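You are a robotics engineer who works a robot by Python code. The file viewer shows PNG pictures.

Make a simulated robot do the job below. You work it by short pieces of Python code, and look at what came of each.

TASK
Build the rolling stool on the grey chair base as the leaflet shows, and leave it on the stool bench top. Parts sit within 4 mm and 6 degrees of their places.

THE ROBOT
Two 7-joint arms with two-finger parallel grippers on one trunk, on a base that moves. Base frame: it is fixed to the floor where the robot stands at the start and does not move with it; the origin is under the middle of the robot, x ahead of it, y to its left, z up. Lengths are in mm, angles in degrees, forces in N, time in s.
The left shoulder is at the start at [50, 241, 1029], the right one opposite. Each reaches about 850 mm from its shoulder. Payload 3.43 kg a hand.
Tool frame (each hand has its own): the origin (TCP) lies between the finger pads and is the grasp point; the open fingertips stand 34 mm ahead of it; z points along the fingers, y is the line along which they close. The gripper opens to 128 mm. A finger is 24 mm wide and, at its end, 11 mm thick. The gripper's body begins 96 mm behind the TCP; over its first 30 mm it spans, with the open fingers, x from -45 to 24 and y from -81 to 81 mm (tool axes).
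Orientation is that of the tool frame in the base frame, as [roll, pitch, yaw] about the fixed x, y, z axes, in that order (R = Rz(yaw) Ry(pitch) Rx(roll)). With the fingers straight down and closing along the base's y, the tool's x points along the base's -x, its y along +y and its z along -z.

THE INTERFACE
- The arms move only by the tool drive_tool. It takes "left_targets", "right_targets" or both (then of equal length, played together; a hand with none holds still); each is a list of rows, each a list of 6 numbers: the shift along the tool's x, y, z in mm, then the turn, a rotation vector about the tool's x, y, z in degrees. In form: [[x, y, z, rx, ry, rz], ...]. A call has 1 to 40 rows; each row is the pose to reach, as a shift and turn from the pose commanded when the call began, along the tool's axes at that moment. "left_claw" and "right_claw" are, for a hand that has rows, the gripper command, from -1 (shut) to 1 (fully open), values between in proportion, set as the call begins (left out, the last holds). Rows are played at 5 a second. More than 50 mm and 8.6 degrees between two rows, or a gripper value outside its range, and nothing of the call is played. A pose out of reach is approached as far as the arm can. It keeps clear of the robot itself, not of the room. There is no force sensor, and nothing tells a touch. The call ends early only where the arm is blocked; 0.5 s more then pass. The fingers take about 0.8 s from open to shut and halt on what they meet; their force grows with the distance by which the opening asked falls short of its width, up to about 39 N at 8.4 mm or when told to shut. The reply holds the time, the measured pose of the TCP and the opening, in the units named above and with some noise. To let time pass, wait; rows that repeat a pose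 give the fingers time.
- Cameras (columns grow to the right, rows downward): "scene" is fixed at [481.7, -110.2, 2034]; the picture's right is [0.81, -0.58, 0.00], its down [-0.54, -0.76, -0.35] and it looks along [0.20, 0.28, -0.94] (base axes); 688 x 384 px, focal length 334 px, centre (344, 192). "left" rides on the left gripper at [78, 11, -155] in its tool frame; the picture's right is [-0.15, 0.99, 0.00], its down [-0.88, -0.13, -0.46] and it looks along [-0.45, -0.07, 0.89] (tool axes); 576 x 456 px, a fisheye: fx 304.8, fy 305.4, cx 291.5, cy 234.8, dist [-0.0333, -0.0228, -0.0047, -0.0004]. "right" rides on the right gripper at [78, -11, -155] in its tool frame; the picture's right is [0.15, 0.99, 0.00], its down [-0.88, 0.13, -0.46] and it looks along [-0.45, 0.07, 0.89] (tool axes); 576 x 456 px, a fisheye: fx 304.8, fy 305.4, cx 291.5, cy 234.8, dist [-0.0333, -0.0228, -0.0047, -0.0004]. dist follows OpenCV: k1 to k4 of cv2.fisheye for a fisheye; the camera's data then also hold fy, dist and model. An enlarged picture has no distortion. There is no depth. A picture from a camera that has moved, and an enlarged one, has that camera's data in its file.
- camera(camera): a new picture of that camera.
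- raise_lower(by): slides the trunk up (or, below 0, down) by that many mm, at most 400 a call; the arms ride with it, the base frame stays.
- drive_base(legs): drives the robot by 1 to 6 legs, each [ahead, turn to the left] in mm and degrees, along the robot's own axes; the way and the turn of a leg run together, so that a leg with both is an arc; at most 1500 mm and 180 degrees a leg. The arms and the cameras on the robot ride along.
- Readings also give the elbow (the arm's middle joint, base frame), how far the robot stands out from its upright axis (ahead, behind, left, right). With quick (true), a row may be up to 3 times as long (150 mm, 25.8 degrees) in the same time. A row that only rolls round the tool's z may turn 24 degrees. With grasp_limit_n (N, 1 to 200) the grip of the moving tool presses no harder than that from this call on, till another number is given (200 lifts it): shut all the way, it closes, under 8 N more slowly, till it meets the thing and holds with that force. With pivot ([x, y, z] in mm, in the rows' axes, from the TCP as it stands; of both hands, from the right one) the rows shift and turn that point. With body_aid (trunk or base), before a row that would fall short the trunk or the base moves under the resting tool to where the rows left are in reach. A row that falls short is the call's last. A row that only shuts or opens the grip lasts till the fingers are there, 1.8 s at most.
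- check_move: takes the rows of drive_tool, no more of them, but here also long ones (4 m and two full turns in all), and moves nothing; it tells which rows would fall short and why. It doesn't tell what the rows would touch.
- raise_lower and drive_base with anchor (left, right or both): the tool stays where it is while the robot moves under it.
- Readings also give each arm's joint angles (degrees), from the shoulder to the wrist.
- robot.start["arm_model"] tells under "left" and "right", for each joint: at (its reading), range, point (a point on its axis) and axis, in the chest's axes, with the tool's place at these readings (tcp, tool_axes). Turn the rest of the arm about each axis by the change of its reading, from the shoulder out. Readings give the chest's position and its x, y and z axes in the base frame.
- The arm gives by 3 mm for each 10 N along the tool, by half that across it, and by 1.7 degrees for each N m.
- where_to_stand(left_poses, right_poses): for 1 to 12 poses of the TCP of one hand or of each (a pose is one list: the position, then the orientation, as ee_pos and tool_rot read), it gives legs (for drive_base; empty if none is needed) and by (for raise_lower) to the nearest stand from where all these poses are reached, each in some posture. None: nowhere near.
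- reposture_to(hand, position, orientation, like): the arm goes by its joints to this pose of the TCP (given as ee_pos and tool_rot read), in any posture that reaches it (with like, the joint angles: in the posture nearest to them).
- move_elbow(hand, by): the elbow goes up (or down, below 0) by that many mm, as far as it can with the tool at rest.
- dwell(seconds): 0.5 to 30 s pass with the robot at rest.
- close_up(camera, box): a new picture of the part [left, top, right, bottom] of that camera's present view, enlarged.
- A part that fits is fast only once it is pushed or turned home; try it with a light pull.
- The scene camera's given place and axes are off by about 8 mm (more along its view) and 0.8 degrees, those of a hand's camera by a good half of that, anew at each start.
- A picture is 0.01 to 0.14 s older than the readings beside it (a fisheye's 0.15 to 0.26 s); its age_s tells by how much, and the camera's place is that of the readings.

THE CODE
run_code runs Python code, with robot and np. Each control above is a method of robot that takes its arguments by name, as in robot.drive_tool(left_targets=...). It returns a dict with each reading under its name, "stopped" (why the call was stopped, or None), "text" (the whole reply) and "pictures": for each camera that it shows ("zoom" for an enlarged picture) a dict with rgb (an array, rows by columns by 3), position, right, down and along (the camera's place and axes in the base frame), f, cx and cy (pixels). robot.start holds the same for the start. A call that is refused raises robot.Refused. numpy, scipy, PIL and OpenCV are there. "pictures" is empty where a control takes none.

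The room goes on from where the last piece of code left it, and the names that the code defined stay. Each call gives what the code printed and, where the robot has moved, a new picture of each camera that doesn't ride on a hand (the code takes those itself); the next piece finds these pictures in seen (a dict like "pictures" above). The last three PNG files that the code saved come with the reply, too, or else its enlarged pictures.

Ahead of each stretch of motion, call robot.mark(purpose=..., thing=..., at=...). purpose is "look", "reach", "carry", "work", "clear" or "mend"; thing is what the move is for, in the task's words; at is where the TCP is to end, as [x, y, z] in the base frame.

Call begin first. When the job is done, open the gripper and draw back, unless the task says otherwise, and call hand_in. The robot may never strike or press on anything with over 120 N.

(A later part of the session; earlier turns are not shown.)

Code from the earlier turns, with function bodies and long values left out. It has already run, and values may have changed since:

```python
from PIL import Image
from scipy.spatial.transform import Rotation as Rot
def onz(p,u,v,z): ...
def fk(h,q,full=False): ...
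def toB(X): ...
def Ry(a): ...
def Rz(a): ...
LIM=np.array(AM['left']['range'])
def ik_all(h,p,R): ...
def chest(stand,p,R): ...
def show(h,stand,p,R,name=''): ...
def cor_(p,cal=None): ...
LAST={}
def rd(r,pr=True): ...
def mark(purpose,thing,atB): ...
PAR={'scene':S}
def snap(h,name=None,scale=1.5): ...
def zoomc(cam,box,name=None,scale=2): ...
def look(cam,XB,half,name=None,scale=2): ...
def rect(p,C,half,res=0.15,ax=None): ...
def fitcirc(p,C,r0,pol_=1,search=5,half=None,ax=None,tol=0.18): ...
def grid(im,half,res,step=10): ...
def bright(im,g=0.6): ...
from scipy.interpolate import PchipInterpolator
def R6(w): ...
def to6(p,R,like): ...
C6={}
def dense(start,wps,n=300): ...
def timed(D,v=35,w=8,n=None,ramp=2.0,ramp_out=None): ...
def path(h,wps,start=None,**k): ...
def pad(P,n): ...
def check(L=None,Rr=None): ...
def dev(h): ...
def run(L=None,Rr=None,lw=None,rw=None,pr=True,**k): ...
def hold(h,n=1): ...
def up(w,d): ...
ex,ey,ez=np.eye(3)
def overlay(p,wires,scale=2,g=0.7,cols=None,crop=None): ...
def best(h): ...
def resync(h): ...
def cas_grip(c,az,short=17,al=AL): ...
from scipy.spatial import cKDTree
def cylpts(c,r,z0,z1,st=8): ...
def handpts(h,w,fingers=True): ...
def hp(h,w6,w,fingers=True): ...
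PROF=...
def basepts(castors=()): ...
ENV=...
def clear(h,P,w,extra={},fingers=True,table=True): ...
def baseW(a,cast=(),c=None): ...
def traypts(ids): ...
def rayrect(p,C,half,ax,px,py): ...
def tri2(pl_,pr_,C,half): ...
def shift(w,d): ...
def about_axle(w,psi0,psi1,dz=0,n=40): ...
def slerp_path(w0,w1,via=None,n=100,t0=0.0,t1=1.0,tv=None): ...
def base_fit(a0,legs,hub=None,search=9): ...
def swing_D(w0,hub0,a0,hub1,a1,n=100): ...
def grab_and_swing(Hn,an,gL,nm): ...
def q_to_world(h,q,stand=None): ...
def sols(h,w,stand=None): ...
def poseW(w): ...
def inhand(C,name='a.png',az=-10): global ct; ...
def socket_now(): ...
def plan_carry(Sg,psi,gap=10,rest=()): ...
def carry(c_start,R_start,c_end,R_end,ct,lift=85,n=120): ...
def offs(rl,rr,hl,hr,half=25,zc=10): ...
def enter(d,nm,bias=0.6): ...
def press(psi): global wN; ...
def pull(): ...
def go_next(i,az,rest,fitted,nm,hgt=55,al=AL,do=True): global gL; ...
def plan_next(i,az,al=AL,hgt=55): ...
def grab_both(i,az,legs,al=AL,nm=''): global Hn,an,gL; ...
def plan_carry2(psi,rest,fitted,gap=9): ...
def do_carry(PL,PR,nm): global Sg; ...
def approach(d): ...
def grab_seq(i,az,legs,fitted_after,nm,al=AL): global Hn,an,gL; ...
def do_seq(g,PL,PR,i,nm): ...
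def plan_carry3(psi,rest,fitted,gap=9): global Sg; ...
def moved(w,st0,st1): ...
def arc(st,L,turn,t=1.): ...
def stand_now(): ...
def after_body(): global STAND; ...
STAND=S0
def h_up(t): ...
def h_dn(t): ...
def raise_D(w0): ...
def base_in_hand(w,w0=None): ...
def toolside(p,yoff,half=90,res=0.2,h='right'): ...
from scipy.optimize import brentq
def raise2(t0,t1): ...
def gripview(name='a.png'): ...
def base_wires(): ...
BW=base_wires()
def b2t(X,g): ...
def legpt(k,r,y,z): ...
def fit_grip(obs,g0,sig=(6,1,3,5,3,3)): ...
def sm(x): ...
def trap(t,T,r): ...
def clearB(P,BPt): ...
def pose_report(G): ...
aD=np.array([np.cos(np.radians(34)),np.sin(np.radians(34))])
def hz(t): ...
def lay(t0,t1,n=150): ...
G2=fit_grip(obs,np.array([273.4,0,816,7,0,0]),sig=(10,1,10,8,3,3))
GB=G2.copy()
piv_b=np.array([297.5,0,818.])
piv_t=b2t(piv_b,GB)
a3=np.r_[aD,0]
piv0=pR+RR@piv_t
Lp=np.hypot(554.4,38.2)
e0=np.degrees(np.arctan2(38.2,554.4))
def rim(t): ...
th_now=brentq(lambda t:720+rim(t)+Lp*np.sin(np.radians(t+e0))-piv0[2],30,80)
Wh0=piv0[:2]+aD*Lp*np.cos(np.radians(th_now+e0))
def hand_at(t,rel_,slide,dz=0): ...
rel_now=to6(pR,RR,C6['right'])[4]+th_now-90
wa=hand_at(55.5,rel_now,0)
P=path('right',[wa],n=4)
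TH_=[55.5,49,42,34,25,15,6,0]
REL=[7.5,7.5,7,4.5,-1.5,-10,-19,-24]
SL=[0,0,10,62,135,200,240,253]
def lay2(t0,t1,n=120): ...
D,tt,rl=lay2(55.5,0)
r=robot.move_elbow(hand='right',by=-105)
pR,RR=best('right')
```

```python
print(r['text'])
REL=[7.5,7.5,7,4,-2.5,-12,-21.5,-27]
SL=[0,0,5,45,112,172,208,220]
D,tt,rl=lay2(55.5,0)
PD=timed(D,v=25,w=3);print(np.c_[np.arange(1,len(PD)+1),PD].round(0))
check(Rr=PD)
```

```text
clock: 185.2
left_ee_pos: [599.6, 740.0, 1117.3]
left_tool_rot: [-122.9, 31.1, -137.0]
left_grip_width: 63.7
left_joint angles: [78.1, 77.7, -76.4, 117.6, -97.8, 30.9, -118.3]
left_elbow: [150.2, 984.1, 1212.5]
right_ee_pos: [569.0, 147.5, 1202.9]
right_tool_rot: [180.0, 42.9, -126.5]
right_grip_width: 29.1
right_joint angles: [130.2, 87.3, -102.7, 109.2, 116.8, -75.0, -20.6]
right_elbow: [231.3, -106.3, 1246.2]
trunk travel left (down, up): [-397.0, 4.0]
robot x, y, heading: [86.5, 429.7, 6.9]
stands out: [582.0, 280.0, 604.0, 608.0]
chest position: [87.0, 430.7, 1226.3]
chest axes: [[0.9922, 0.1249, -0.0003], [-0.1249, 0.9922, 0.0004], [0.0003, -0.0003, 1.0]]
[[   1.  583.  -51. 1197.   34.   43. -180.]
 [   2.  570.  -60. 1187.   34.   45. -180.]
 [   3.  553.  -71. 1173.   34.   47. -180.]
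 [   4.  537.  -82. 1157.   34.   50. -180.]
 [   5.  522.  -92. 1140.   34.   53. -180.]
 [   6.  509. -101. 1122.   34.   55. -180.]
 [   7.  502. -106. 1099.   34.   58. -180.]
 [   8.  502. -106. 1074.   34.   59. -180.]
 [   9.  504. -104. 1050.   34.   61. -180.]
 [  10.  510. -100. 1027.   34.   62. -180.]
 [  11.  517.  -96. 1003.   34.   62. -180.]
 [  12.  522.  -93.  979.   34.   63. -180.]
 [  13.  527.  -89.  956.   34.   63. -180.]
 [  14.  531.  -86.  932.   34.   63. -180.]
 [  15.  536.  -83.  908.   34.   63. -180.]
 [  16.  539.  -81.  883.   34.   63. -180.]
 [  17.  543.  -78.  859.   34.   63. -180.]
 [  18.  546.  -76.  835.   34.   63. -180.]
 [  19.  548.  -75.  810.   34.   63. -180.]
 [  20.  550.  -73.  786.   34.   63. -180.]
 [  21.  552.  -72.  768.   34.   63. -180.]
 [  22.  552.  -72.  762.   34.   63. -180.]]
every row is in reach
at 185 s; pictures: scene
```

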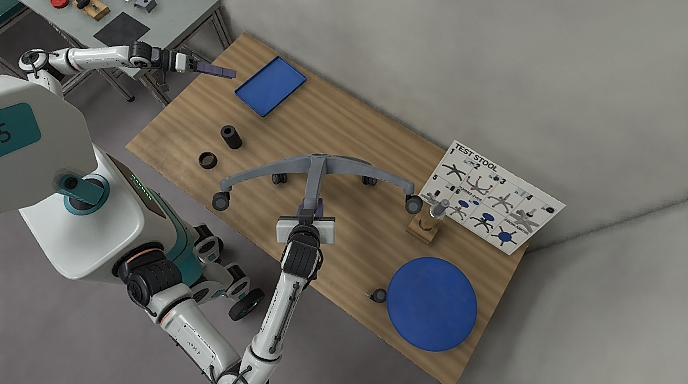

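```python
def simik(h,P,q0=None,stand=None,sub=6,pr=3,start=None):
    q=np.array(LAST[h+'_joint angles'] if q0 is None else q0,float);st=stand or STAND;prev=C6[h] if start is None else start;out=[]
    for i,w in enumerate(P):
        for s_ in np.linspace(0,1,sub+1)[1:]:
            x=prev+(w-prev)*s_;p,R=chest(st,x[:3],R6(x))
            for it in range(3):
                pos,Rt,pts,axs=fk(h,q,True);J=np.vstack([np.cross(axs,pos-pts).T/300,axs.T])
                e=np.r_[(p-pos)/300,Rot.from_matrix(R@Rt.T).as_rotvec()];free=np.ones(7,bool)
                for _ in range(3):
                    dq=np.zeros(7);dq[free]=np.degrees(J[:,free].T@np.linalg.solve(J[:,free]@J[:,free].T+1e-5*np.eye(6),e))
                    bad=((q+dq>LIM[:,1])|(q+dq<LIM[:,0]))&free
                    if not bad.any():break
                    free&=~bad
                q=np.clip(q+dq,LIM[:,0],LIM[:,1])
        prev=w;pos,Rt,pts,axs=fk(h,q,True);el=Rz(st[2])@pts[3]+[st[0],st[1],st[3]];out.append(q.copy())
        if pr and (i%pr==0 or i==len(P)-1): print(i,np.round(q).astype(int).tolist(),'elb',el.round(),'err',round(np.linalg.norm(p-pos),1))
    return q
simik('right',PD)
D1,_,_=lay2(55.5,30);D1[0]=C6['right'];PD1=timed(D1,v=22,w=3)
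mark('carry','chair base',D[-1][:3])
run(Rr=np.vstack([PD1,PD1[-1]]))
snap('left');snap('right');pR,RR=best('right')
zg=look('right',pR+RR@[0,0,-20],55,'b.png',1.2)
G3=np.r_[GB[:3],to6(pR,RR,C6['right'])[4]+30-90,0,0]
im=overlay(PAR['right'],[pR+b2t(w,G3)@RR.T for w in BW],scale=2);Image.fromarray(im).save('a.png');print(G3)
```

```text
0 [130, 88, -103, 110, 117, -75, -21] elb [ 181. -176. 1241.] err 0.0
3 [129, 104, -105, 114, 119, -72, -33] elb [ 115. -158. 1184.] err 0.0
6 [128, 118, -112, 114, 122, -69, -51] elb [  65. -123. 1137.] err 0.0
9 [131, 122, -128, 111, 123, -60, -64] elb [  58. -110. 1116.] err 0.0
12 [137, 123, -145, 107, 123, -52, -74] elb [  70. -110. 1098.] err 0.0
15 [110, 101, -146, 104, 162, -31, -107] elb [ 115. -159. 1192.] err 20.2
18 [104, 96, -146, 105, 162, -23, -107] elb [ 140. -168. 1204.] err 58.7
21 [100, 92, -146, 105, 162, -19, -107] elb [ 159. -173. 1208.] err 84.8
t 188.6 chest z 1223.6
   left [ 810.1  500.  1116.9] dev [-1.5 -0.9 -1.1] [-0.  0.  0.] w 63.7 q [78, 78, -76, 118, -98, 31, -118] elb [ 468.  879. 1211.]
   right [ 506.7 -102.8 1037.4] dev [-0.9 -0.7  1.7] [ 1.6 -2.2  0.1] w 29.1 q [130, 124, -126, 111, 126, -61, -66] elb [  54. -104. 1114.]
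[265.1   0.  821.7   4.3   0.    0. ]
at 189 s; pictures: scene, b.png, a.png
```

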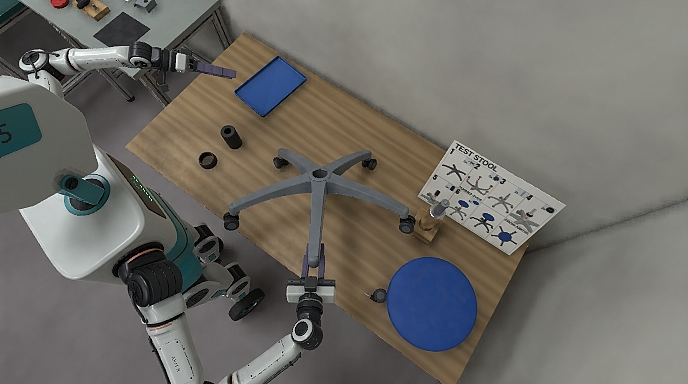

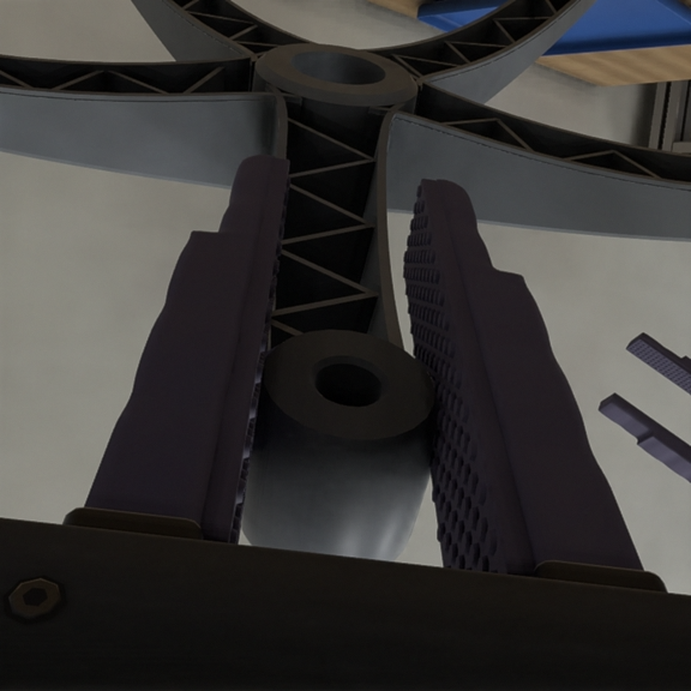

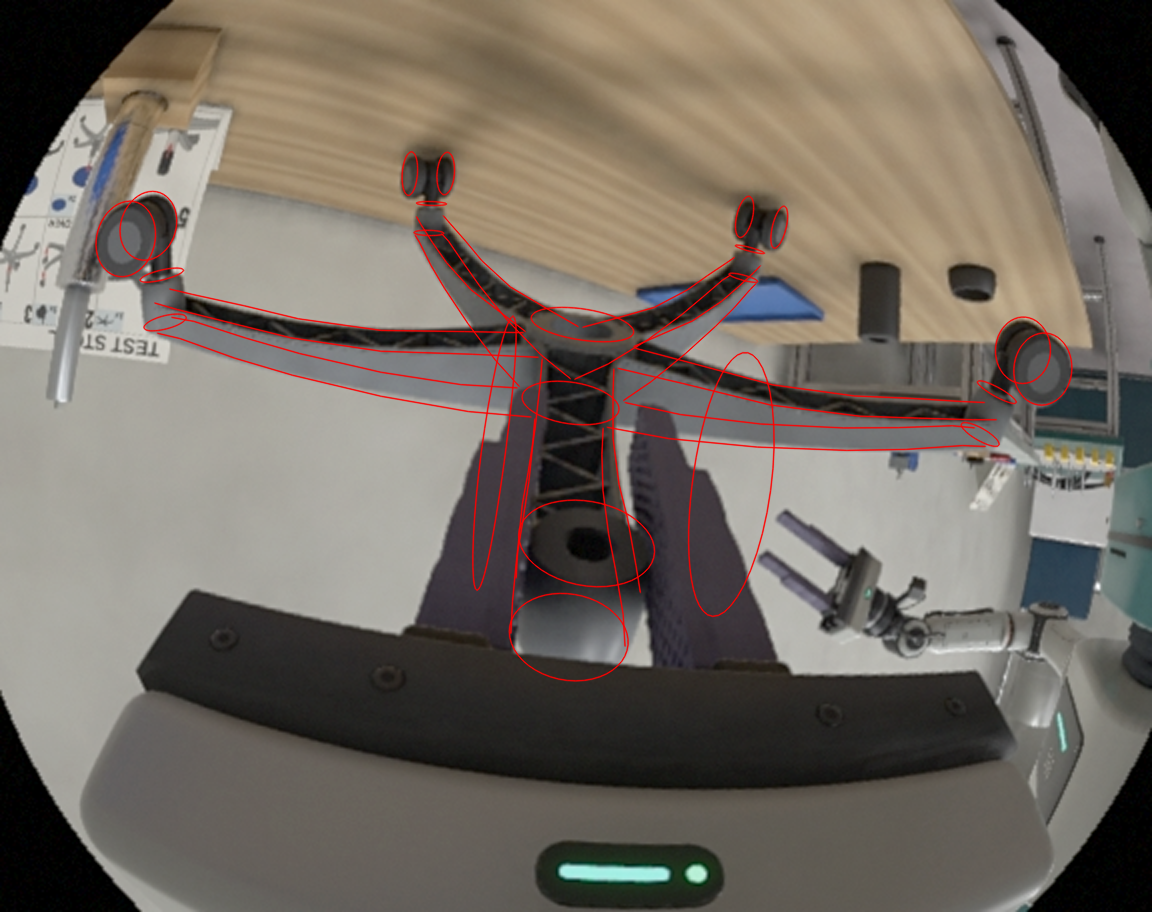

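```python
for dz in (150,180,200):
    L=np.array([up(C6['left'],-d) for d in np.linspace(0,dz,6)])
    clear('left',L,64,{'base':baseW(214,range(5))*[1,1,-1]+[0,0,1601.2+30]})
    w=up(C6['right'],-dz);pv=w[:3]+R6(w)@piv_t
    t=brentq(lambda t:720+rim(t)+Lp*np.sin(np.radians(t+e0))-pv[2],0,80)
    print(dz,'theta',round(t,1),'slide',((pv[:2]-Wh0)@aD+Lp*np.cos(np.radians(t+e0))).round())
    st=(STAND[0],STAND[1],STAND[2],1224-dz)
    simik('right',path('right',[D[-1]],start=w,v=20),stand=st,start=w,pr=2)
```

```text
left {'sleeve': (116, 5), 'ring': (207, 5), 'lift': (760, 5), 'seat': (818, 5), 'block': (761, 5), 'leaflet': (699, 5), 'base': (149, 5), 'bench': (195, 5)}
150 theta 13.0 slide 144.0
0 [129, 122, -126, 112, 124, -60, -64] elb [  56. -112.  972.] err 0.0
2 [131, 121, -134, 110, 124, -55, -68] elb [  63. -114.  968.] err 0.0
4 [135, 120, -144, 108, 124, -50, -72] elb [  73. -118.  961.] err 0.0
6 [116, 103, -146, 105, 158, -33, -101] elb [ 112. -157. 1034.] err 0.0
8 [112, 100, -146, 105, 163, -30, -105] elb [ 122. -162. 1042.] err 8.4
left {'sleeve': (91, 5), 'ring': (177, 5), 'lift': (753, 5), 'seat': (812, 5), 'block': (753, 5), 'leaflet': (699, 4), 'base': (136, 5), 'bench': (165, 5)}
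180 theta 9.8 slide 152.0
0 [129, 122, -126, 112, 124, -60, -64] elb [  57. -112.  942.] err 0.0
2 [131, 120, -134, 111, 124, -54, -67] elb [  64. -116.  939.] err 0.0
4 [135, 119, -143, 109, 124, -49, -71] elb [  75. -121.  935.] err 0.0
6 [122, 106, -147, 107, 147, -35, -90] elb [ 102. -151.  990.] err 0.0
7 [120, 105, -147, 106, 151, -34, -93] elb [ 107. -154.  996.] err 0.0
left {'sleeve': (76, 5), 'ring': (157, 5), 'lift': (749, 5), 'seat': (809, 5), 'block': (749, 5), 'leaflet': (699, 5), 'base': (128, 5), 'bench': (145, 5)}
200 theta 7.7 slide 157.0
0 [129, 121, -126, 112, 124, -59, -64] elb [  57. -112.  922.] err 0.0
2 [131, 120, -134, 111, 124, -54, -66] elb [  66. -117.  920.] err 0.0
4 [135, 118, -144, 110, 124, -48, -70] elb [  79. -124.  917.] err 0.0
6 [129, 111, -147, 108, 135, -39, -79] elb [  92. -141.  948.] err 0.0
at 189 s; pictures: none, as the robot has not moved
```

```python
mark('carry','chair base',D[-1][:3])
z0=LAST['chest position'][2]
r=robot.raise_lower(by=-200);rd(r);print(LAST['chest position'],z0)
snap('left');snap('right');pR,RR=best('right')
zg=look('right',pR+RR@[0,0,-20],55,'b.png',1.2)
wm=to6(pR,RR,C6['right']);print(wm,C6['right'],to6(*best('left'),C6['left']),C6['left'])
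pv=pR+RR@piv_t;t=brentq(lambda t:720+rim(t)+Lp*np.sin(np.radians(t+e0))-pv[2],0,80);print(t)
def G_of(rel_):
    g=np.r_[0,0,0,rel_,0,0.];r_=np.radians(rel_);M=np.array([[-np.sin(r_),0,np.cos(r_)],[0,1,0],[-np.cos(r_),0,-np.sin(r_)]]);g[:3]=piv_b-M.T@piv_t;return g
G3=G_of(wm[4]+t-90)
im=overlay(PAR['right'],[pR+b2t(w,G3)@RR.T for w in BW],scale=2);Image.fromarray(im).save('a.png');print(G3)
```

```text
t 191.7 stop None stand [223.7 377. ] -12.4 chest [ 223.1  378.2 1023.1]
   left [809.6 500.8 919.9] w 63.7 q [79, 78, -76, 118, -98, 31, -118]
   right [ 506.3 -101.2  836.9] w 29.1 q [130, 124, -126, 111, 126, -61, -66]
[85.6, 430.7, 1023.1] 1223.6
[ 506.4 -100.4  837.3   34.3   64.4 -180. ] [ 507.6 -102.1 1035.7   34.    61.5 -180. ] [810.4 499.8 919.4 -47.9  62.3 125.8] [ 811.6  500.8 1118.   -47.8   62.3  125.7]
7.757707545851915
[269.7   0.  834.9 -17.8   0.    0. ]
at 192 s; pictures: scene, b.png, a.png
```

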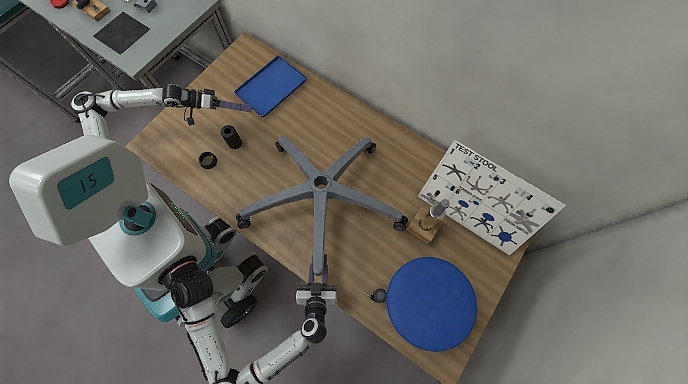

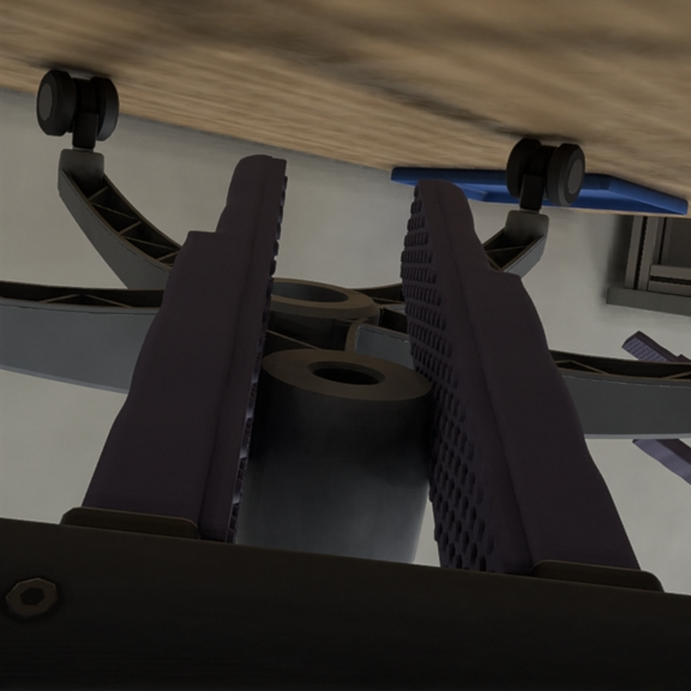

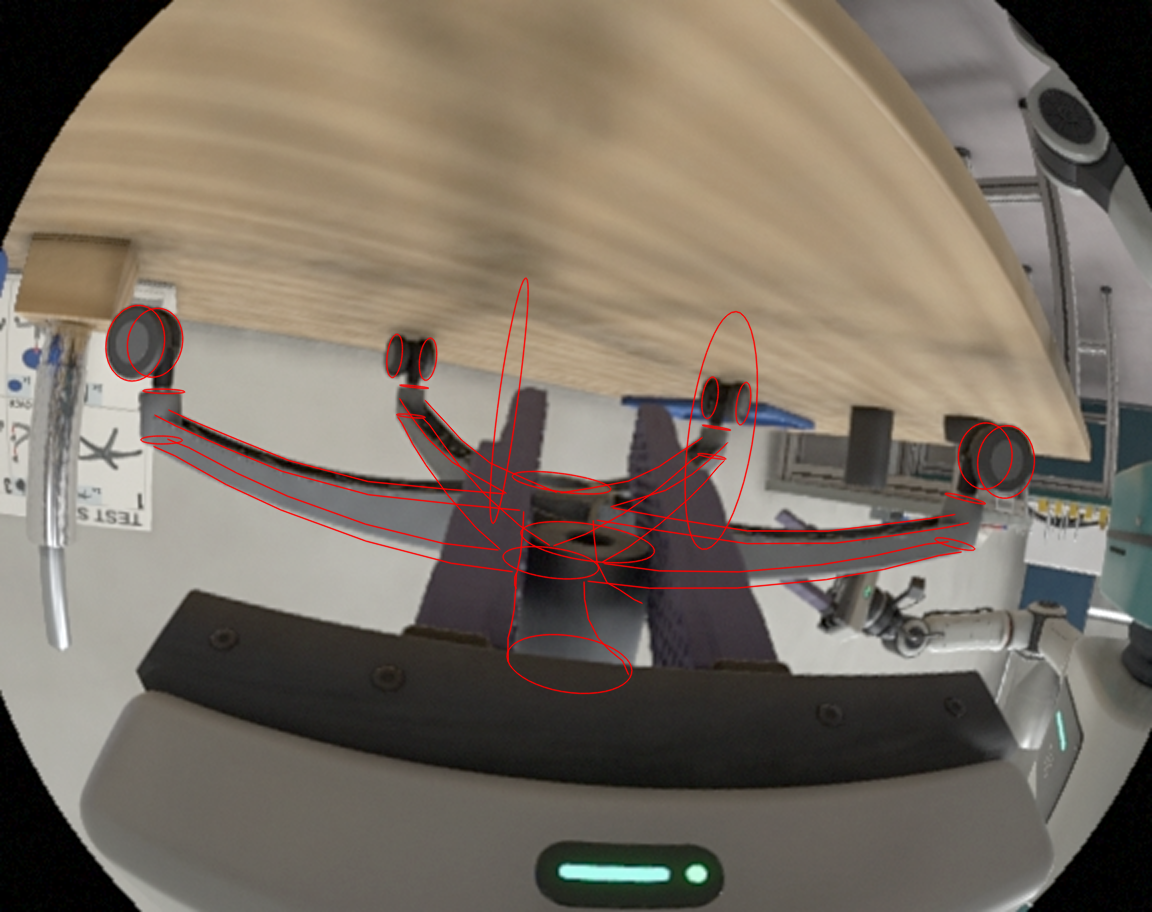

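```python
STAND=(STAND[0],STAND[1],STAND[2],LAST['chest position'][2])
C6['right'][2]-=200;resync('left')
wE=np.array([552,-72,760.5,34,61,-180.])
v1=np.array([540,-80,800,34,61.3,-180.])
P=timed(dense(C6['right'],[v1,wE]),v=17,ramp=1.5,ramp_out=3);print(P.round(1))
check(Rr=P);clear('right',np.array([x+[0,0,0,0,2.8,0] for x in P]),30)
run(Rr=pad(P,len(P)+1))
snap('left');snap('right');pR,RR=best('right')
wm=to6(pR,RR,C6['right']);G3=G_of(wm[4]-90)
im=overlay(PAR['right'],[pR+b2t(w,G3)@RR.T for w in BW],scale=2);Image.fromarray(im).save('a.png');print(G3,pR+RR@b2t([0,0,720],G3))
zg=look('right',pR+RR@[0,0,-20],55,'b.png',1.2)
```

```text
[[ 511.7  -99.3  832.9   34.    61.5 -180. ]
 [ 522.1  -92.2  824.1   34.    61.4 -180. ]
 [ 532.2  -85.3  812.8   34.    61.4 -180. ]
 [ 540.3  -79.8  799.4   34.    61.3 -180. ]
 [ 546.4  -75.7  784.4   34.    61.2 -180. ]
 [ 550.1  -73.3  771.3   34.    61.1 -180. ]
 [ 551.6  -72.2  763.2   34.    61.  -180. ]
 [ 552.   -72.   760.5   34.    61.  -180. ]]
every row is in reach
right {'sleeve': (556, 7), 'ring': (560, 7), 'lift': (307, 7), 'seat': (161, 5), 'block': (307, 7), 'leaflet': (412, 7), 'bench': (8, 7)}
t 194.2 chest z 1025.4
   left [810.1 500.7 917.5] dev [-0.3  0.9 -1.9] [-0.1  0.1  0.1] w 63.7 q [78, 78, -77, 117, -98, 31, -118] elb [ 469.  876. 1011.]
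   right [550.2 -71.1 763.3] dev [-1.8  0.9  2.8] [ 1.6 -2.2  0.4] w 29.1 q [132, 114, -148, 108, 132, -42, -77] elb [  89. -133.  932.]
[272.4   0.  838.8 -26.3   0.    0. ] [775.5  82.8 882.8]
at 194 s; pictures: scene, a.png, b.png
```

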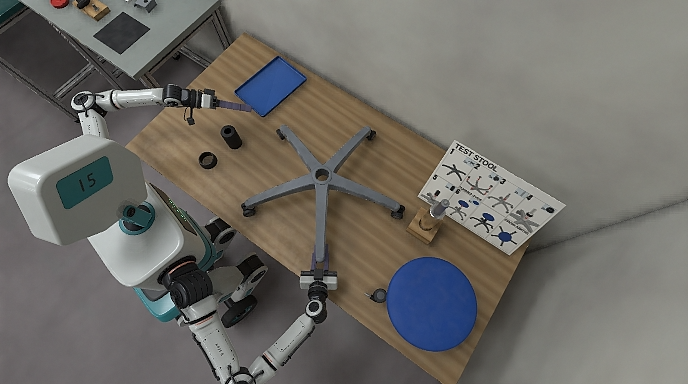

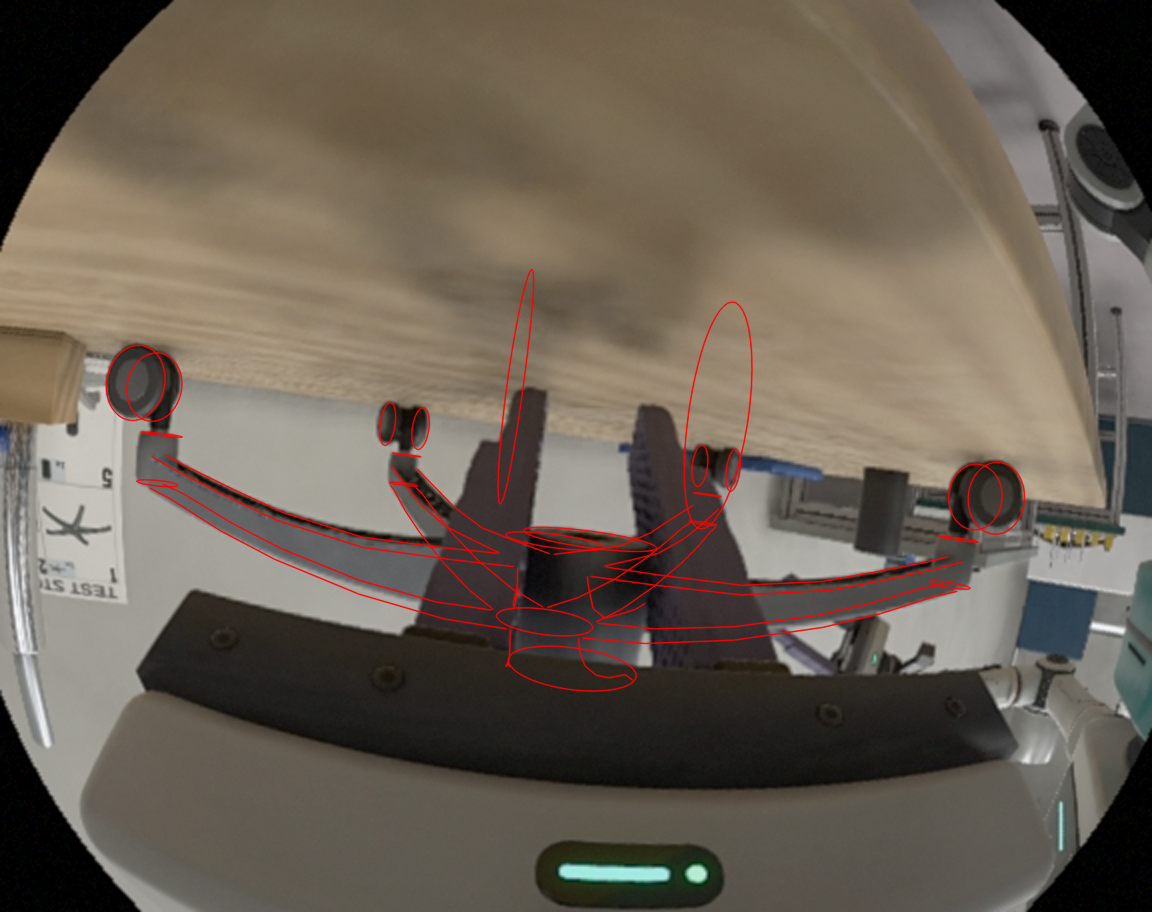

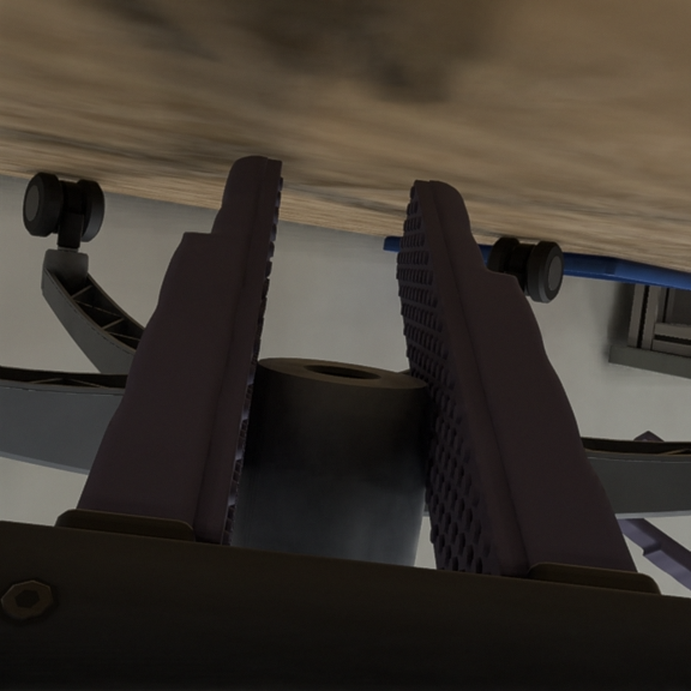

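```python
pS=snap('scene')
zc=zoomc('scene',[355,275,405,315],'a.png',1.5);print(zc['rgb'].shape)
X=toB(onz(cor_(PAR['scene']),379.5+.0,295.5,770));print(X)
Xk,r_,e,vis=fitcirc(zc,X,13.75,-1,8);print(Xk,r_,e)
im,_=rect(zc,[Xk[0],Xk[1],745],70,0.2);Image.fromarray(grid(bright(im),70,.2,10)).save('b.png')
zse=zoomc('scene',[370,240,495,365])
for zz_ in (760,775):
    Xs,r_,e,vis=fitcirc(zse,[637,-502,zz_],163,1,12,tol=.06);print(Xs,r_,e)
im,_=rect(zse,[637,-502,770],220,0.5);Image.fromarray(grid(bright(im),220,.5,20)).save('c.png')
```

```text
(384, 688, 3)
[ 546.1 -335.8  770. ]
[ 548.7 -339.2  770. ] 13.736821089797544 0.0645705620864319
[ 637.1 -503.1  760. ] 163.16939641225613 0.43081640932341325
[ 634.1 -500.3  775. ] 161.41920983074854 0.42572363086867093
at 194 s; pictures: a.png, b.png, c.png
```

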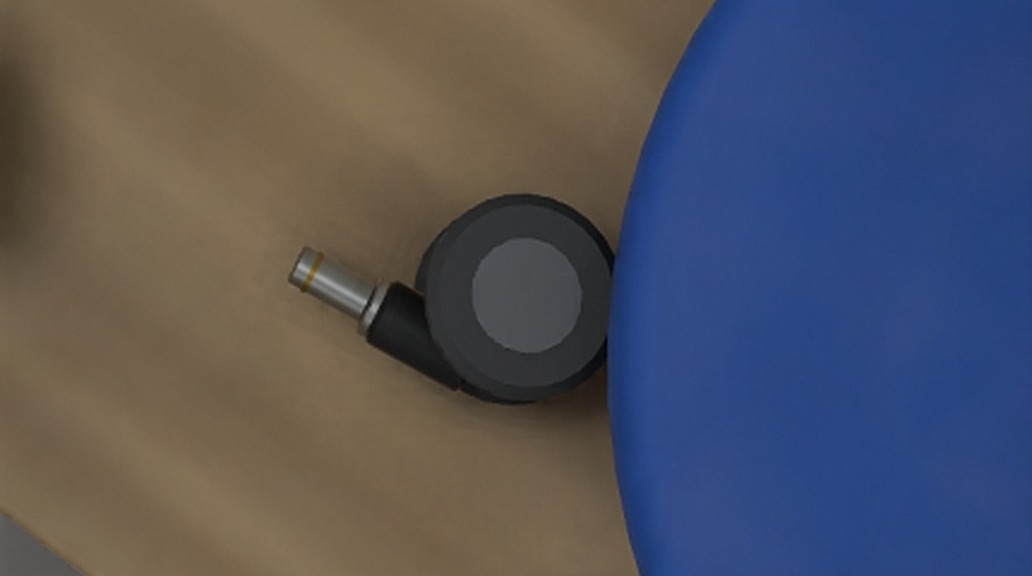

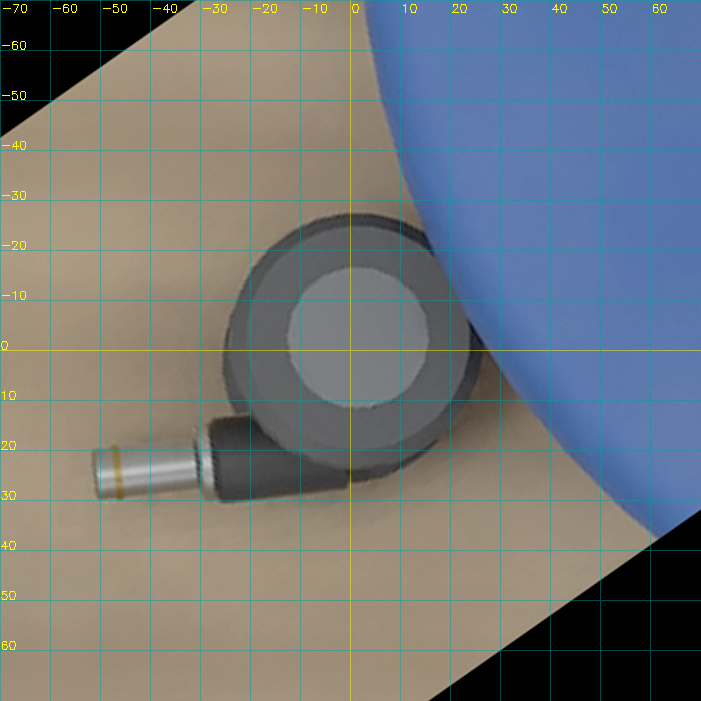

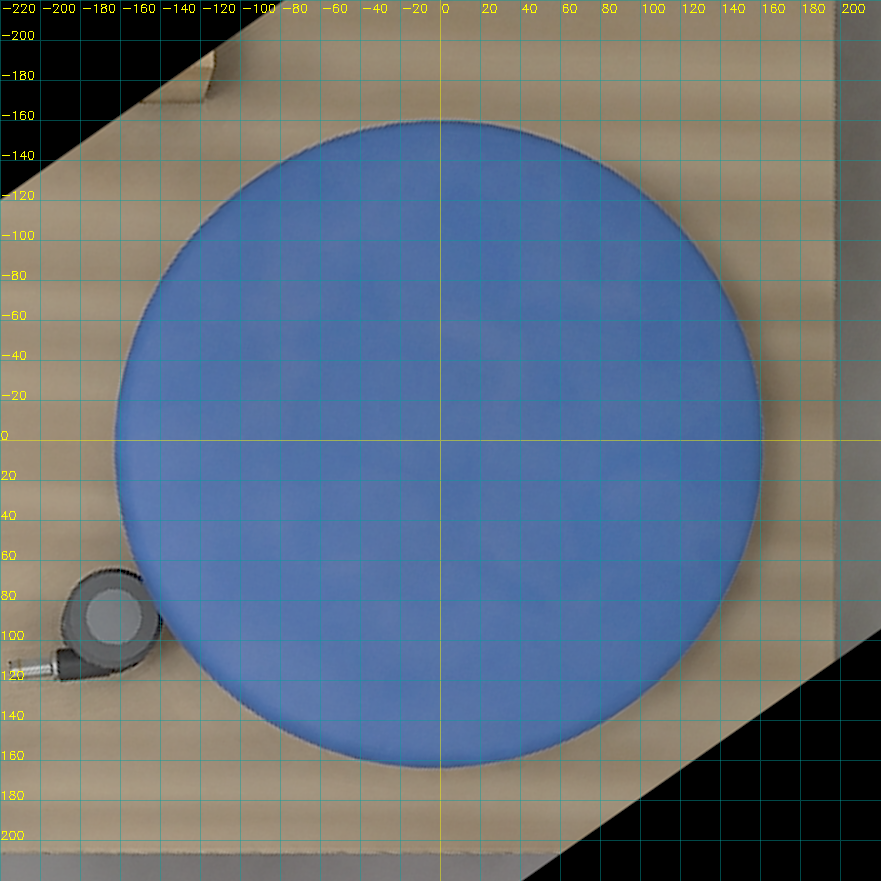

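```python
HB=np.array([775.5,82.8,0.]);aL=214.3   # upright hub, direction of the empty leg
def upright(X,hub=None,a=None,lift=0.):
    """base coords (upside-down model, leg B along x) -> bench, standing upright, leg B end raised by 'lift' degrees about the far axles"""
    hub=HB if hub is None else hub;a=aL if a is None else a
    Y=np.asarray(X,float)*[1,-1,-1]+[0,0,1601.2];pv=np.array([-256.9,0,745.])
    return ((Y-pv)@Ry(-lift).T+pv)@Rz(a).T+hub
BP4=basepts((1,2,3,4))
CK=np.array([548.7,-339.2,745.]);SAZ=95.5
def castor_frame_lying(saz): s=Rz(saz)@ex;o=Rz(saz+90)@ex;return np.stack([s,o,ez],1)
def castor_frame_up(lift):
    s=upright([0,0,0],lift=lift)-upright([0,0,1],lift=lift);o=upright([0,0,0],lift=lift)-upright([1,0,0],lift=lift);return np.stack([s,o,np.cross(s,o)],1)
def left_ins(g,lift,gap,saz=SAZ,like=(-80,55,-100)):
    F0=castor_frame_lying(saz);F1=castor_frame_up(lift);M=F1@F0.T
    c=upright([317.5,0,856.2+gap],lift=lift)
    return to6(c+M@(g[:3]-CK),M@R6(g),np.r_[0,0,0,like].astype(float))
def right_leg(r,tilt,lift,roll=-180.,dz=0):
    zc_=(np.interp(r,PROF[:,0],PROF[:,1])+np.interp(r,PROF[:,0],PROF[:,2]))/2
    return np.r_[upright([r,0,zc_-dz],lift=lift),aL-180,tilt-lift,roll]
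gC=cas_grip(CK,-60,17,35)
for al_ in (30,35):
  g=cas_grip(CK,-60,17,al_)
  wi=left_ins(g,4.6,0,like=(-70,55,100));print(al_,wi.round(1),'low at start',hp('left',left_ins(g,4.6,26.5,like=wi[3:]),49)[:,2].min().round())
  Lp_=hp('left',wi,64);print(' left-base',cKDTree(upright(BP4,lift=4.6)).query(hp('left',wi,49))[0].min().round(1))
  for r in (130,160,190):
    print('  ',r,[(t,round(cKDTree(Lp_).query(hp('right',right_leg(r,t,4.6),38))[0].min())) for t in (15,25,35,45,55)])
```

```text
30 [508.2 -78.1 798.5 -71.4  64.1 147.3] low at start 731.0
 left-base 21.1
   130 [(15, 88), (25, 89), (35, 81), (45, 66), (55, 51)]
   160 [(15, 64), (25, 67), (35, 65), (45, 51), (55, 36)]
   190 [(15, 50), (25, 51), (35, 49), (45, 34), (55, 22)]
35 [509.1 -78.4 799.6 -74.5  59.9 145.8] low at start 730.0
 left-base 19.9
   130 [(15, 80), (25, 79), (35, 66), (45, 52), (55, 38)]
   160 [(15, 55), (25, 57), (35, 51), (45, 37), (55, 23)]
   190 [(15, 41), (25, 41), (35, 36), (45, 22), (55, 9)]
at 194 s; pictures: none, as the robot has not moved
```

```python
gC=cas_grip(CK,-60,17,33);wi=left_ins(gC,4.6,0,like=(-70,55,140));Lp_=hp('left',wi,64)
for r in (205,220,235):
    print('  ',r,[(t,round(cKDTree(Lp_).query(hp('right',right_leg(r,t,4.6),38))[0].min())) for t in (5,15,25,30,35)])
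KP=[('left','cas',gC),('left','ins',wi),('left','ins0',left_ins(gC,4.6,27,like=wi[3:])),
    ('left','ring',np.array([590,562,745,20,60,0.])),('left','ringtop',np.array([775,83,1175,-15,60,0.])),('left','ringdn',np.array([775,83,900,-15,60,0.])),
    ('left','slv',np.array([724,533,805,20,75,0.])),('left','slvtop',np.array([775,83,1240,-15,75,0.])),
    ('right','leg',right_leg(220,25,0)),('right','lift',np.array([870,-338,895,-10,90,0.])),('right','liftup',np.array([870,-338,1075,-10,90,0.])),('right','lifthub',np.array([775,83,985,25,90,0.])),
    ('right','seat',np.array([525,-502,765,0,90,90.])),('right','seattop',np.array([675,36,1185,25,90,90.]))]
def score(st,pr=False):
    out=[]
    for h,n_,w in KP:
        r=ik_all(h,*chest(st,w[:3],R6(w)))
        if r is None or len(r[0])==0: out.append(-1);continue
        Q,EL,PS,mg=r;k=(PS>5)&(PS<115)&(Q[:,1]<90)&(Q[:,3]>30)
        out.append(mg[k].max() if k.any() else -1)
    if pr: print(st,{k[1]:round(o) for k,o in zip(KP,out)})
    return min(out),np.mean(np.minimum(out,40))
res_=[]
for u0 in (60,110,160,210):
    for v0 in (-80,-20,40,100,160):
        for hd in (-30,-20,-10,0,10):
            st=(u0,v0,hd,1025);res_.append((*score(st),st))
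res_.sort(key=lambda x:-(x[0]+x[1]))
for x in res_[:14]: score(x[2],True)
```

```text
205 [(5, 42), (15, 41), (25, 40), (30, 40), (35, 33)]
   220 [(5, 37), (15, 37), (25, 36), (30, 31), (35, 24)]
   235 [(5, 33), (15, 34), (25, 29), (30, 22), (35, 16)]
(60, -80, 0, 1025) {'cas': 10, 'ins': 29, 'ins0': 30, 'ring': 56, 'ringtop': 51, 'ringdn': 49, 'slv': 69, 'slvtop': 53, 'leg': 38, 'lift': 51, 'liftup': 53, 'lifthub': 19, 'seat': 30, 'seattop': 33}
(110, -80, 0, 1025) {'cas': 11, 'ins': 18, 'ins0': 20, 'ring': 30, 'ringtop': 50, 'ringdn': 43, 'slv': 61, 'slvtop': 51, 'leg': 40, 'lift': 59, 'liftup': 59, 'lifthub': 23, 'seat': 25, 'seattop': 34}
(60, -20, -10, 1025) {'cas': 11, 'ins': 22, 'ins0': 24, 'ring': 27, 'ringtop': 48, 'ringdn': 47, 'slv': 55, 'slvtop': 47, 'leg': 34, 'lift': 36, 'liftup': 40, 'lifthub': 14, 'seat': 42, 'seattop': 31}
(110, -20, -10, 1025) {'cas': 12, 'ins': 12, 'ins0': 15, 'ring': 23, 'ringtop': 45, 'ringdn': 34, 'slv': 45, 'slvtop': 46, 'leg': 38, 'lift': 48, 'liftup': 51, 'lifthub': 20, 'seat': 36, 'seattop': 34}
(110, -80, -10, 1025) {'cas': 24, 'ins': 10, 'ins0': 12, 'ring': 34, 'ringtop': 46, 'ringdn': 33, 'slv': 43, 'slvtop': 49, 'leg': 28, 'lift': 42, 'liftup': 44, 'lifthub': 9, 'seat': 28, 'seattop': 23}
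(160, -80, 0, 1025) {'cas': 12, 'ins': 8, 'ins0': 11, 'ring': 33, 'ringtop': 46, 'ringdn': 31, 'slv': 51, 'slvtop': 49, 'leg': 32, 'lift': 51, 'liftup': 46, 'lifthub': 25, 'seat': 21, 'seattop': 35}
(110, 40, -20, 1025) {'cas': 13, 'ins': 9, 'ins0': 12, 'ring': 21, 'ringtop': 39, 'ringdn': 28, 'slv': 32, 'slvtop': 42, 'leg': 35, 'lift': 33, 'liftup': 36, 'lifthub': 16, 'seat': 51, 'seattop': 33}
(60, 40, 0, 1025) {'cas': -1, 'ins': 36, 'ins0': 38, 'ring': 36, 'ringtop': 35, 'ringdn': 46, 'slv': 55, 'slvtop': 39, 'leg': 42, 'lift': 57, 'liftup': 62, 'lifthub': 41, 'seat': 47, 'seattop': 41}
(60, -80, 10, 1025) {'cas': -1, 'ins': 38, 'ins0': 40, 'ring': 59, 'ringtop': 34, 'ringdn': 44, 'slv': 57, 'slvtop': 39, 'leg': 43, 'lift': 66, 'liftup': 62, 'lifthub': 35, 'seat': 27, 'seattop': 45}
(60, -20, 0, 1025) {'cas': -1, 'ins': 31, 'ins0': 33, 'ring': 45, 'ringtop': 44, 'ringdn': 53, 'slv': 63, 'slvtop': 48, 'leg': 47, 'lift': 57, 'liftup': 60, 'lifthub': 30, 'seat': 37, 'seattop': 44}
(60, -20, 10, 1025) {'cas': -1, 'ins': 41, 'ins0': 43, 'ring': 52, 'ringtop': 26, 'ringdn': 38, 'slv': 68, 'slvtop': 31, 'leg': 36, 'lift': 68, 'liftup': 63, 'lifthub': 46, 'seat': 35, 'seattop': 37}
(60, 100, 0, 1025) {'cas': -1, 'ins': 41, 'ins0': 40, 'ring': 29, 'ringtop': 25, 'ringdn': 36, 'slv': 50, 'slvtop': 29, 'leg': 39, 'lift': 50, 'liftup': 56, 'lifthub': 50, 'seat': 52, 'seattop': 37}
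(60, 40, -10, 1025) {'cas': -1, 'ins': 27, 'ins0': 29, 'ring': 31, 'ringtop': 49, 'ringdn': 50, 'slv': 47, 'slvtop': 45, 'leg': 44, 'lift': 34, 'liftup': 43, 'lifthub': 25, 'seat': 52, 'seattop': 41}
(110, -80, 10, 1025) {'cas': -1, 'ins': 27, 'ins0': 29, 'ring': 54, 'ringtop': 44, 'ringdn': 50, 'slv': 70, 'slvtop': 47, 'leg': 32, 'lift': 53, 'liftup': 48, 'lifthub': 37, 'seat': 23, 'seattop': 36}
at 194 s; pictures: none, as the robot has not moved
```

```python
for st in [(100,-50,-3,1025),(100,-20,-8,1025),(120,-60,-5,1025)]:
    print(st)
    for h,n_,w in KP: show(h,st,w[:3],R6(w),n_)
```

```text
(100, -50, -3, 1025)
cas | psi 30..132 best 81 m9 [79, -14, -89, 71, 62, -61, -148] | psi 30..132 best 81 m9 [79, -14, -89, 71, -118, 61, 32]
ins | psi -24..123 best -3 m19 [7, -4, -9, 125, 48, -92, -7] | psi -24..132 best 63 m19 [39, 45, -56, 125, -116, 42, -153]
ins0 | psi -24..123 best 0 m21 [4, -1, -11, 123, 49, -86, -10] | psi -24..132 best 69 m21 [43, 48, -66, 123, -118, 34, -151]
ring | psi -27..177 best 117 m43 [64, 99, -99, 101, -8, -22, -71] | psi -27..177 best 48 m23 [-18, 41, 35, 101, -141, 44, 7]
ringtop | psi -27..144 best 108 m31 [134, 34, -109, 79, 90, -54, -141] | psi -27..144 best 90 m49 [121, 35, -87, 79, -103, 65, 37]
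ringdn | psi -24..138 best 75 m43 [73, 43, -69, 101, 36, -58, -128] | psi 21..138 best 105 m24 [105, 43, -111, 101, -140, 43, 75]
slv | psi -27..177 best 72 m56 [5, 63, -7, 88, 3, -28, -116] | psi -27..159 best 147 m9 [-56, 121, 2, 88, 155, 42, 160]
slvtop | psi -27..141 best 99 m39 [131, 38, -99, 83, 72, -50, -133] | psi 12..141 best 87 m49 [121, 38, -84, 83, -115, 58, 44]
leg | psi 21..165 best 93 m41 [94, 18, -91, 100, 76, -72, 47] | psi 21..165 best 102 m41 [101, 18, -100, 100, -99, 65, -131]
lift | psi -27..141 best 90 m56 [76, 33, -91, 72, -19, -48, -74] | psi -12..99 best 30 m14 [44, 15, -27, 72, 150, 32, 56]
liftup | psi -27..141 best 87 m58 [93, 35, -86, 77, 7, -49, -98] | psi -27..141 best -27 m1 [61, -18, 21, 77, 163, 41, -14]
lifthub | psi 9..162 best 87 m24 [85, 1, -90, 75, -7, -46, -88] | -
seat | psi -27..132 best 129 m30 [-25, 88, -32, 114, -79, -58, 62] | psi -27..132 best 27 m30 [-22, 8, 35, 114, -86, 32, 18]
seattop | psi 18..177 best 105 m36 [116, 13, -89, 99, 28, -59, -4] | psi 66..177 best 138 m16 [140, 8, -116, 99, -148, 46, -156]
(100, -20, -8, 1025)
cas | psi 30..135 best 81 m9 [79, -14, -89, 68, 61, -61, -146] | psi 30..135 best 81 m9 [79, -14, -89, 68, -119, 61, 34]
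ins | psi -24..129 best -6 m16 [5, -6, -8, 128, 43, -91, -6] | psi -24..132 best 45 m16 [22, 35, -38, 128, -124, 55, -155]
ins0 | psi -24..129 best -3 m18 [1, -3, -10, 126, 45, -85, -8] | psi -24..132 best 54 m18 [26, 41, -48, 126, -126, 45, -152]
ring | psi -27..177 best 117 m35 [74, 107, -110, 109, -10, -27, -71] | psi -27..162 best 42 m20 [-22, 32, 44, 109, -144, 49, 4]
ringtop | psi -27..141 best 102 m36 [132, 38, -103, 83, 82, -61, -136] | psi -27..141 best 90 m47 [122, 38, -88, 83, -106, 68, 42]
ringdn | psi -27..135 best 63 m39 [61, 42, -53, 105, 30, -68, -133] | psi 27..135 best 108 m21 [109, 45, -116, 105, -143, 47, 83]
slv | psi -27..177 best 66 m48 [-10, 58, 12, 96, 3, -32, -121] | psi -27..162 best -3 m7 [17, 13, 44, 96, -157, 47, -24]
slvtop | psi -27..141 best 93 m42 [127, 41, -92, 88, 65, -58, -130] | psi -27..141 best 87 m46 [122, 41, -84, 88, -118, 62, 48]
leg | psi 18..165 best 90 m40 [92, 17, -89, 98, 76, -72, 41] | psi 21..165 best 114 m36 [110, 14, -110, 98, -90, 54, -136]
lift | psi -27..141 best 90 m50 [77, 27, -91, 64, -21, -41, -72] | psi -6..105 best 39 m14 [52, 16, -38, 64, 150, 29, 65]
liftup | psi -27..144 best 90 m52 [95, 29, -90, 69, 8, -42, -97] | -
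lifthub | psi 9..162 best 87 m22 [85, -1, -90, 74, -7, -42, -87] | -
seat | psi -27..132 best 105 m36 [-29, 73, -11, 108, -92, -36, 66] | psi -27..132 best 27 m36 [-16, 14, 30, 108, -85, 33, 18]
seattop | psi 18..177 best 105 m36 [116, 13, -89, 98, 28, -53, -4] | psi 57..171 best 135 m13 [138, 8, -113, 98, -151, 42, -157]
(120, -60, -5, 1025)
cas | psi 21..144 best 81 m14 [78, -9, -90, 80, 58, -63, -141] | psi 21..144 best 81 m14 [78, -9, -90, 80, -122, 63, 39]
ins | psi -24..126 best -9 m13 [2, -8, -3, 131, 46, -98, -11] | psi -24..135 best 51 m13 [21, 42, -38, 131, -118, 52, -158]
ins0 | psi -24..126 best -9 m15 [-2, -8, -3, 129, 47, -94, -15] | psi -24..126 best 60 m15 [26, 48, -49, 129, -120, 41, -156]
ring | psi -27..177 best 120 m41 [67, 105, -104, 103, -16, -20, -63] | psi -27..177 best 51 m28 [-26, 39, 43, 103, -136, 43, 4]
ringtop | psi -27..138 best 102 m34 [135, 41, -105, 86, 86, -58, -138] | psi -27..138 best 87 m46 [121, 42, -85, 86, -104, 69, 40]
ringdn | psi -27..135 best 63 m35 [58, 45, -50, 109, 33, -66, -136] | psi 18..135 best 99 m22 [101, 51, -104, 109, -142, 48, 73]
slv | psi -27..177 best 72 m52 [-10, 63, 9, 92, 5, -26, -119] | psi -27..156 best 9 m13 [13, 22, 39, 92, -151, 43, -18]
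slvtop | psi -27..138 best 93 m40 [130, 44, -94, 90, 69, -56, -132] | psi 9..138 best 84 m48 [121, 44, -81, 90, -116, 62, 45]
leg | psi 24..171 best 93 m38 [94, 15, -91, 101, 75, -72, 50] | psi 24..171 best 93 m38 [94, 15, -91, 101, -105, 72, -130]
lift | psi -27..141 best 87 m55 [74, 32, -88, 76, -20, -51, -77] | psi -15..96 best 30 m14 [43, 14, -29, 76, 150, 35, 56]
liftup | psi -27..144 best 90 m57 [95, 34, -89, 81, 7, -52, -96] | psi -27..144 best -24 m2 [58, -20, 16, 81, 162, 43, -11]
lifthub | psi 12..159 best 87 m21 [85, -2, -91, 76, -7, -49, -88] | psi 12..36 best 15 m1 [46, -21, -39, 76, 163, 38, 29]
seat | psi -27..132 best 126 m28 [-33, 86, -24, 116, -81, -56, 59] | psi -27..132 best 27 m28 [-24, 7, 33, 116, -86, 32, 17]
seattop | psi 24..177 best 108 m33 [118, 10, -89, 99, 29, -60, -1] | psi 69..177 best 144 m18 [144, 4, -117, 99, -146, 45, -151]
at 194 s; pictures: none, as the robot has not moved
```

```python
ST2=(105.,-55.,-3.,1025.)
wb=shift(C6['right'],-60*a3+[0,0,1]);wv=np.array([462,-128,772,2,58,-180.])
PW=timed(dense(C6['right'],[wb,wv]),v=30,w=8,ramp=2.5);PW=np.vstack([hold('right',1),PW]);print(PW.round(1))
ENV['base']=upright(BP4);ENV['castor']=cylpts(CK,27,720,770)
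clear('right',PW,60);check(Rr=PW)
q1_=simik('right',PW)
tR=moved(np.array([450,-490,1000,15,30,-180.]),ST2,STAND);tL=moved(np.array([480,-215,985,-55,40,0.]),ST2,STAND);print(tR,tL)
PR=timed(dense(PW[-1],[np.array([455,-128,850,2,52,-180.]),tR]),v=35)
simik('right',PR,q0=q1_,start=PW[-1])
PL=path('left',[np.array([745,400,990,-52,55,85.]),tL],v=35,w=8)
simik('left',PL);clear('left',PL,64);print(len(PL),len(PR))
```

```text
[[ 552.   -72.   760.5   34.    61.  -180. ]
 [ 547.1  -75.4  760.5   34.    61.  -180. ]
 [ 532.6  -85.3  760.6   34.    61.  -180. ]
 [ 509.7 -100.9  761.2   34.    61.  -180. ]
 [ 485.1 -115.4  763.1   30.9   60.7 -180. ]
 [ 472.1 -122.6  765.7   23.2   60.  -180. ]
 [ 465.7 -126.   768.    15.4   59.3 -180. ]
 [ 462.7 -127.6  770.2    8.1   58.6 -180. ]
 [ 462.  -128.   771.6    3.5   58.1 -180. ]
 [ 462.  -128.   772.     2.    58.  -180. ]]
right {'sleeve': (546, 0), 'ring': (548, 0), 'lift': (297, 0), 'seat': (158, 3), 'block': (297, 0), 'leaflet': (399, 0), 'base': (12, 1), 'castor': (113, 3), 'bench': (14, 0)}
every row is in reach
0 [130, 111, -147, 109, 130, -41, -74] elb [  92. -140.  944.] err 0.0
3 [126, 119, -138, 107, 129, -51, -77] elb [  60. -118.  930.] err 0.0
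6 [112, 132, -125, 119, 119, -39, -62] elb [ -4. -67. 940.] err 0.0
9 [98, 131, -121, 129, 102, -19, -38] elb [-16. -66. 987.] err 0.0
[ 493.  -108.   998.1    5.6   30.  -180. ] [567.5 158.4 983.1 -64.4  40.    0. ]
0 [96, 132, -119, 130, 101, -21, -36] elb [-18. -65. 992.] err 0.0
3 [89, 131, -89, 135, 103, -41, -17] elb [ -17.  -68. 1028.] err 0.0
6 [82, 111, -55, 125, 109, -75, 2] elb [  64. -136. 1048.] err 0.0
8 [81, 99, -44, 119, 107, -91, 7] elb [ 125. -164. 1043.] err 0.0
0 [79, 78, -76, 118, -98, 33, -115] elb [ 471.  876. 1012.] err 0.0
3 [87, 69, -71, 122, -100, 49, -81] elb [ 509.  852. 1024.] err 0.0
6 [92, 58, -70, 125, -103, 60, -45] elb [ 555.  809. 1037.] err 0.0
9 [95, 43, -70, 125, -105, 69, -9] elb [ 599.  744. 1053.] err 0.0
12 [98, 26, -71, 120, -106, 76, 24] elb [ 627.  657. 1070.] err 0.0
15 [100, 9, -71, 111, -106, 80, 51] elb [ 627.  565. 1081.] err 0.0
16 [100, 7, -71, 110, -106, 81, 53] elb [ 626.  557. 1082.] err 0.0
left {'sleeve': (77, 0), 'ring': (166, 0), 'lift': (516, 16), 'seat': (485, 16), 'block': (517, 16), 'leaflet': (523, 16), 'base': (93, 16), 'castor': (467, 16), 'bench': (151, 0)}
17 9
at 194 s; pictures: scene
```

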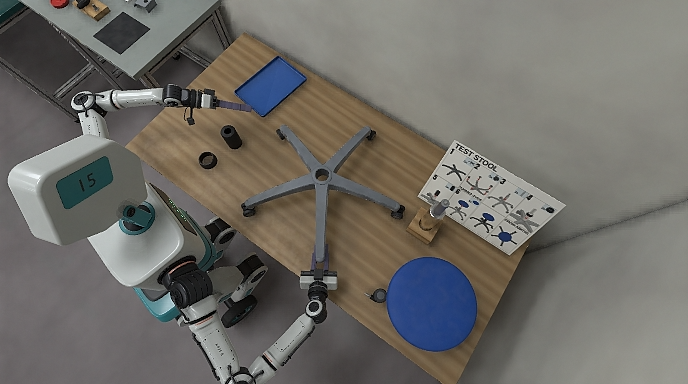

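```python
mark('clear','chair base',tR[:3])
run(Rr=np.vstack([hold('right',2),PW,PW[-1]]),rw=64)
snap('right','a.png',2);snap('scene')
zs1=look('right',[637,-502,755],200,'b.png',2)
pLow=PAR['right']
```

```text
t 198.1 chest z 1025.3
   left [810.3 500.8 917.4] dev [-0.2  1.  -2. ] [-0.1  0.1  0.1] w 63.7 q [78, 78, -77, 117, -98, 31, -118] elb [ 469.  876. 1011.]
   right [ 461.5 -128.6  771.3] dev [-0.5 -0.6 -0.7] [0.1 0.  0.3] w 64.2 q [98, 132, -122, 128, 105, -19, -41] elb [-14. -65. 991.]
at 198 s; pictures: scene, a.png, b.png
```

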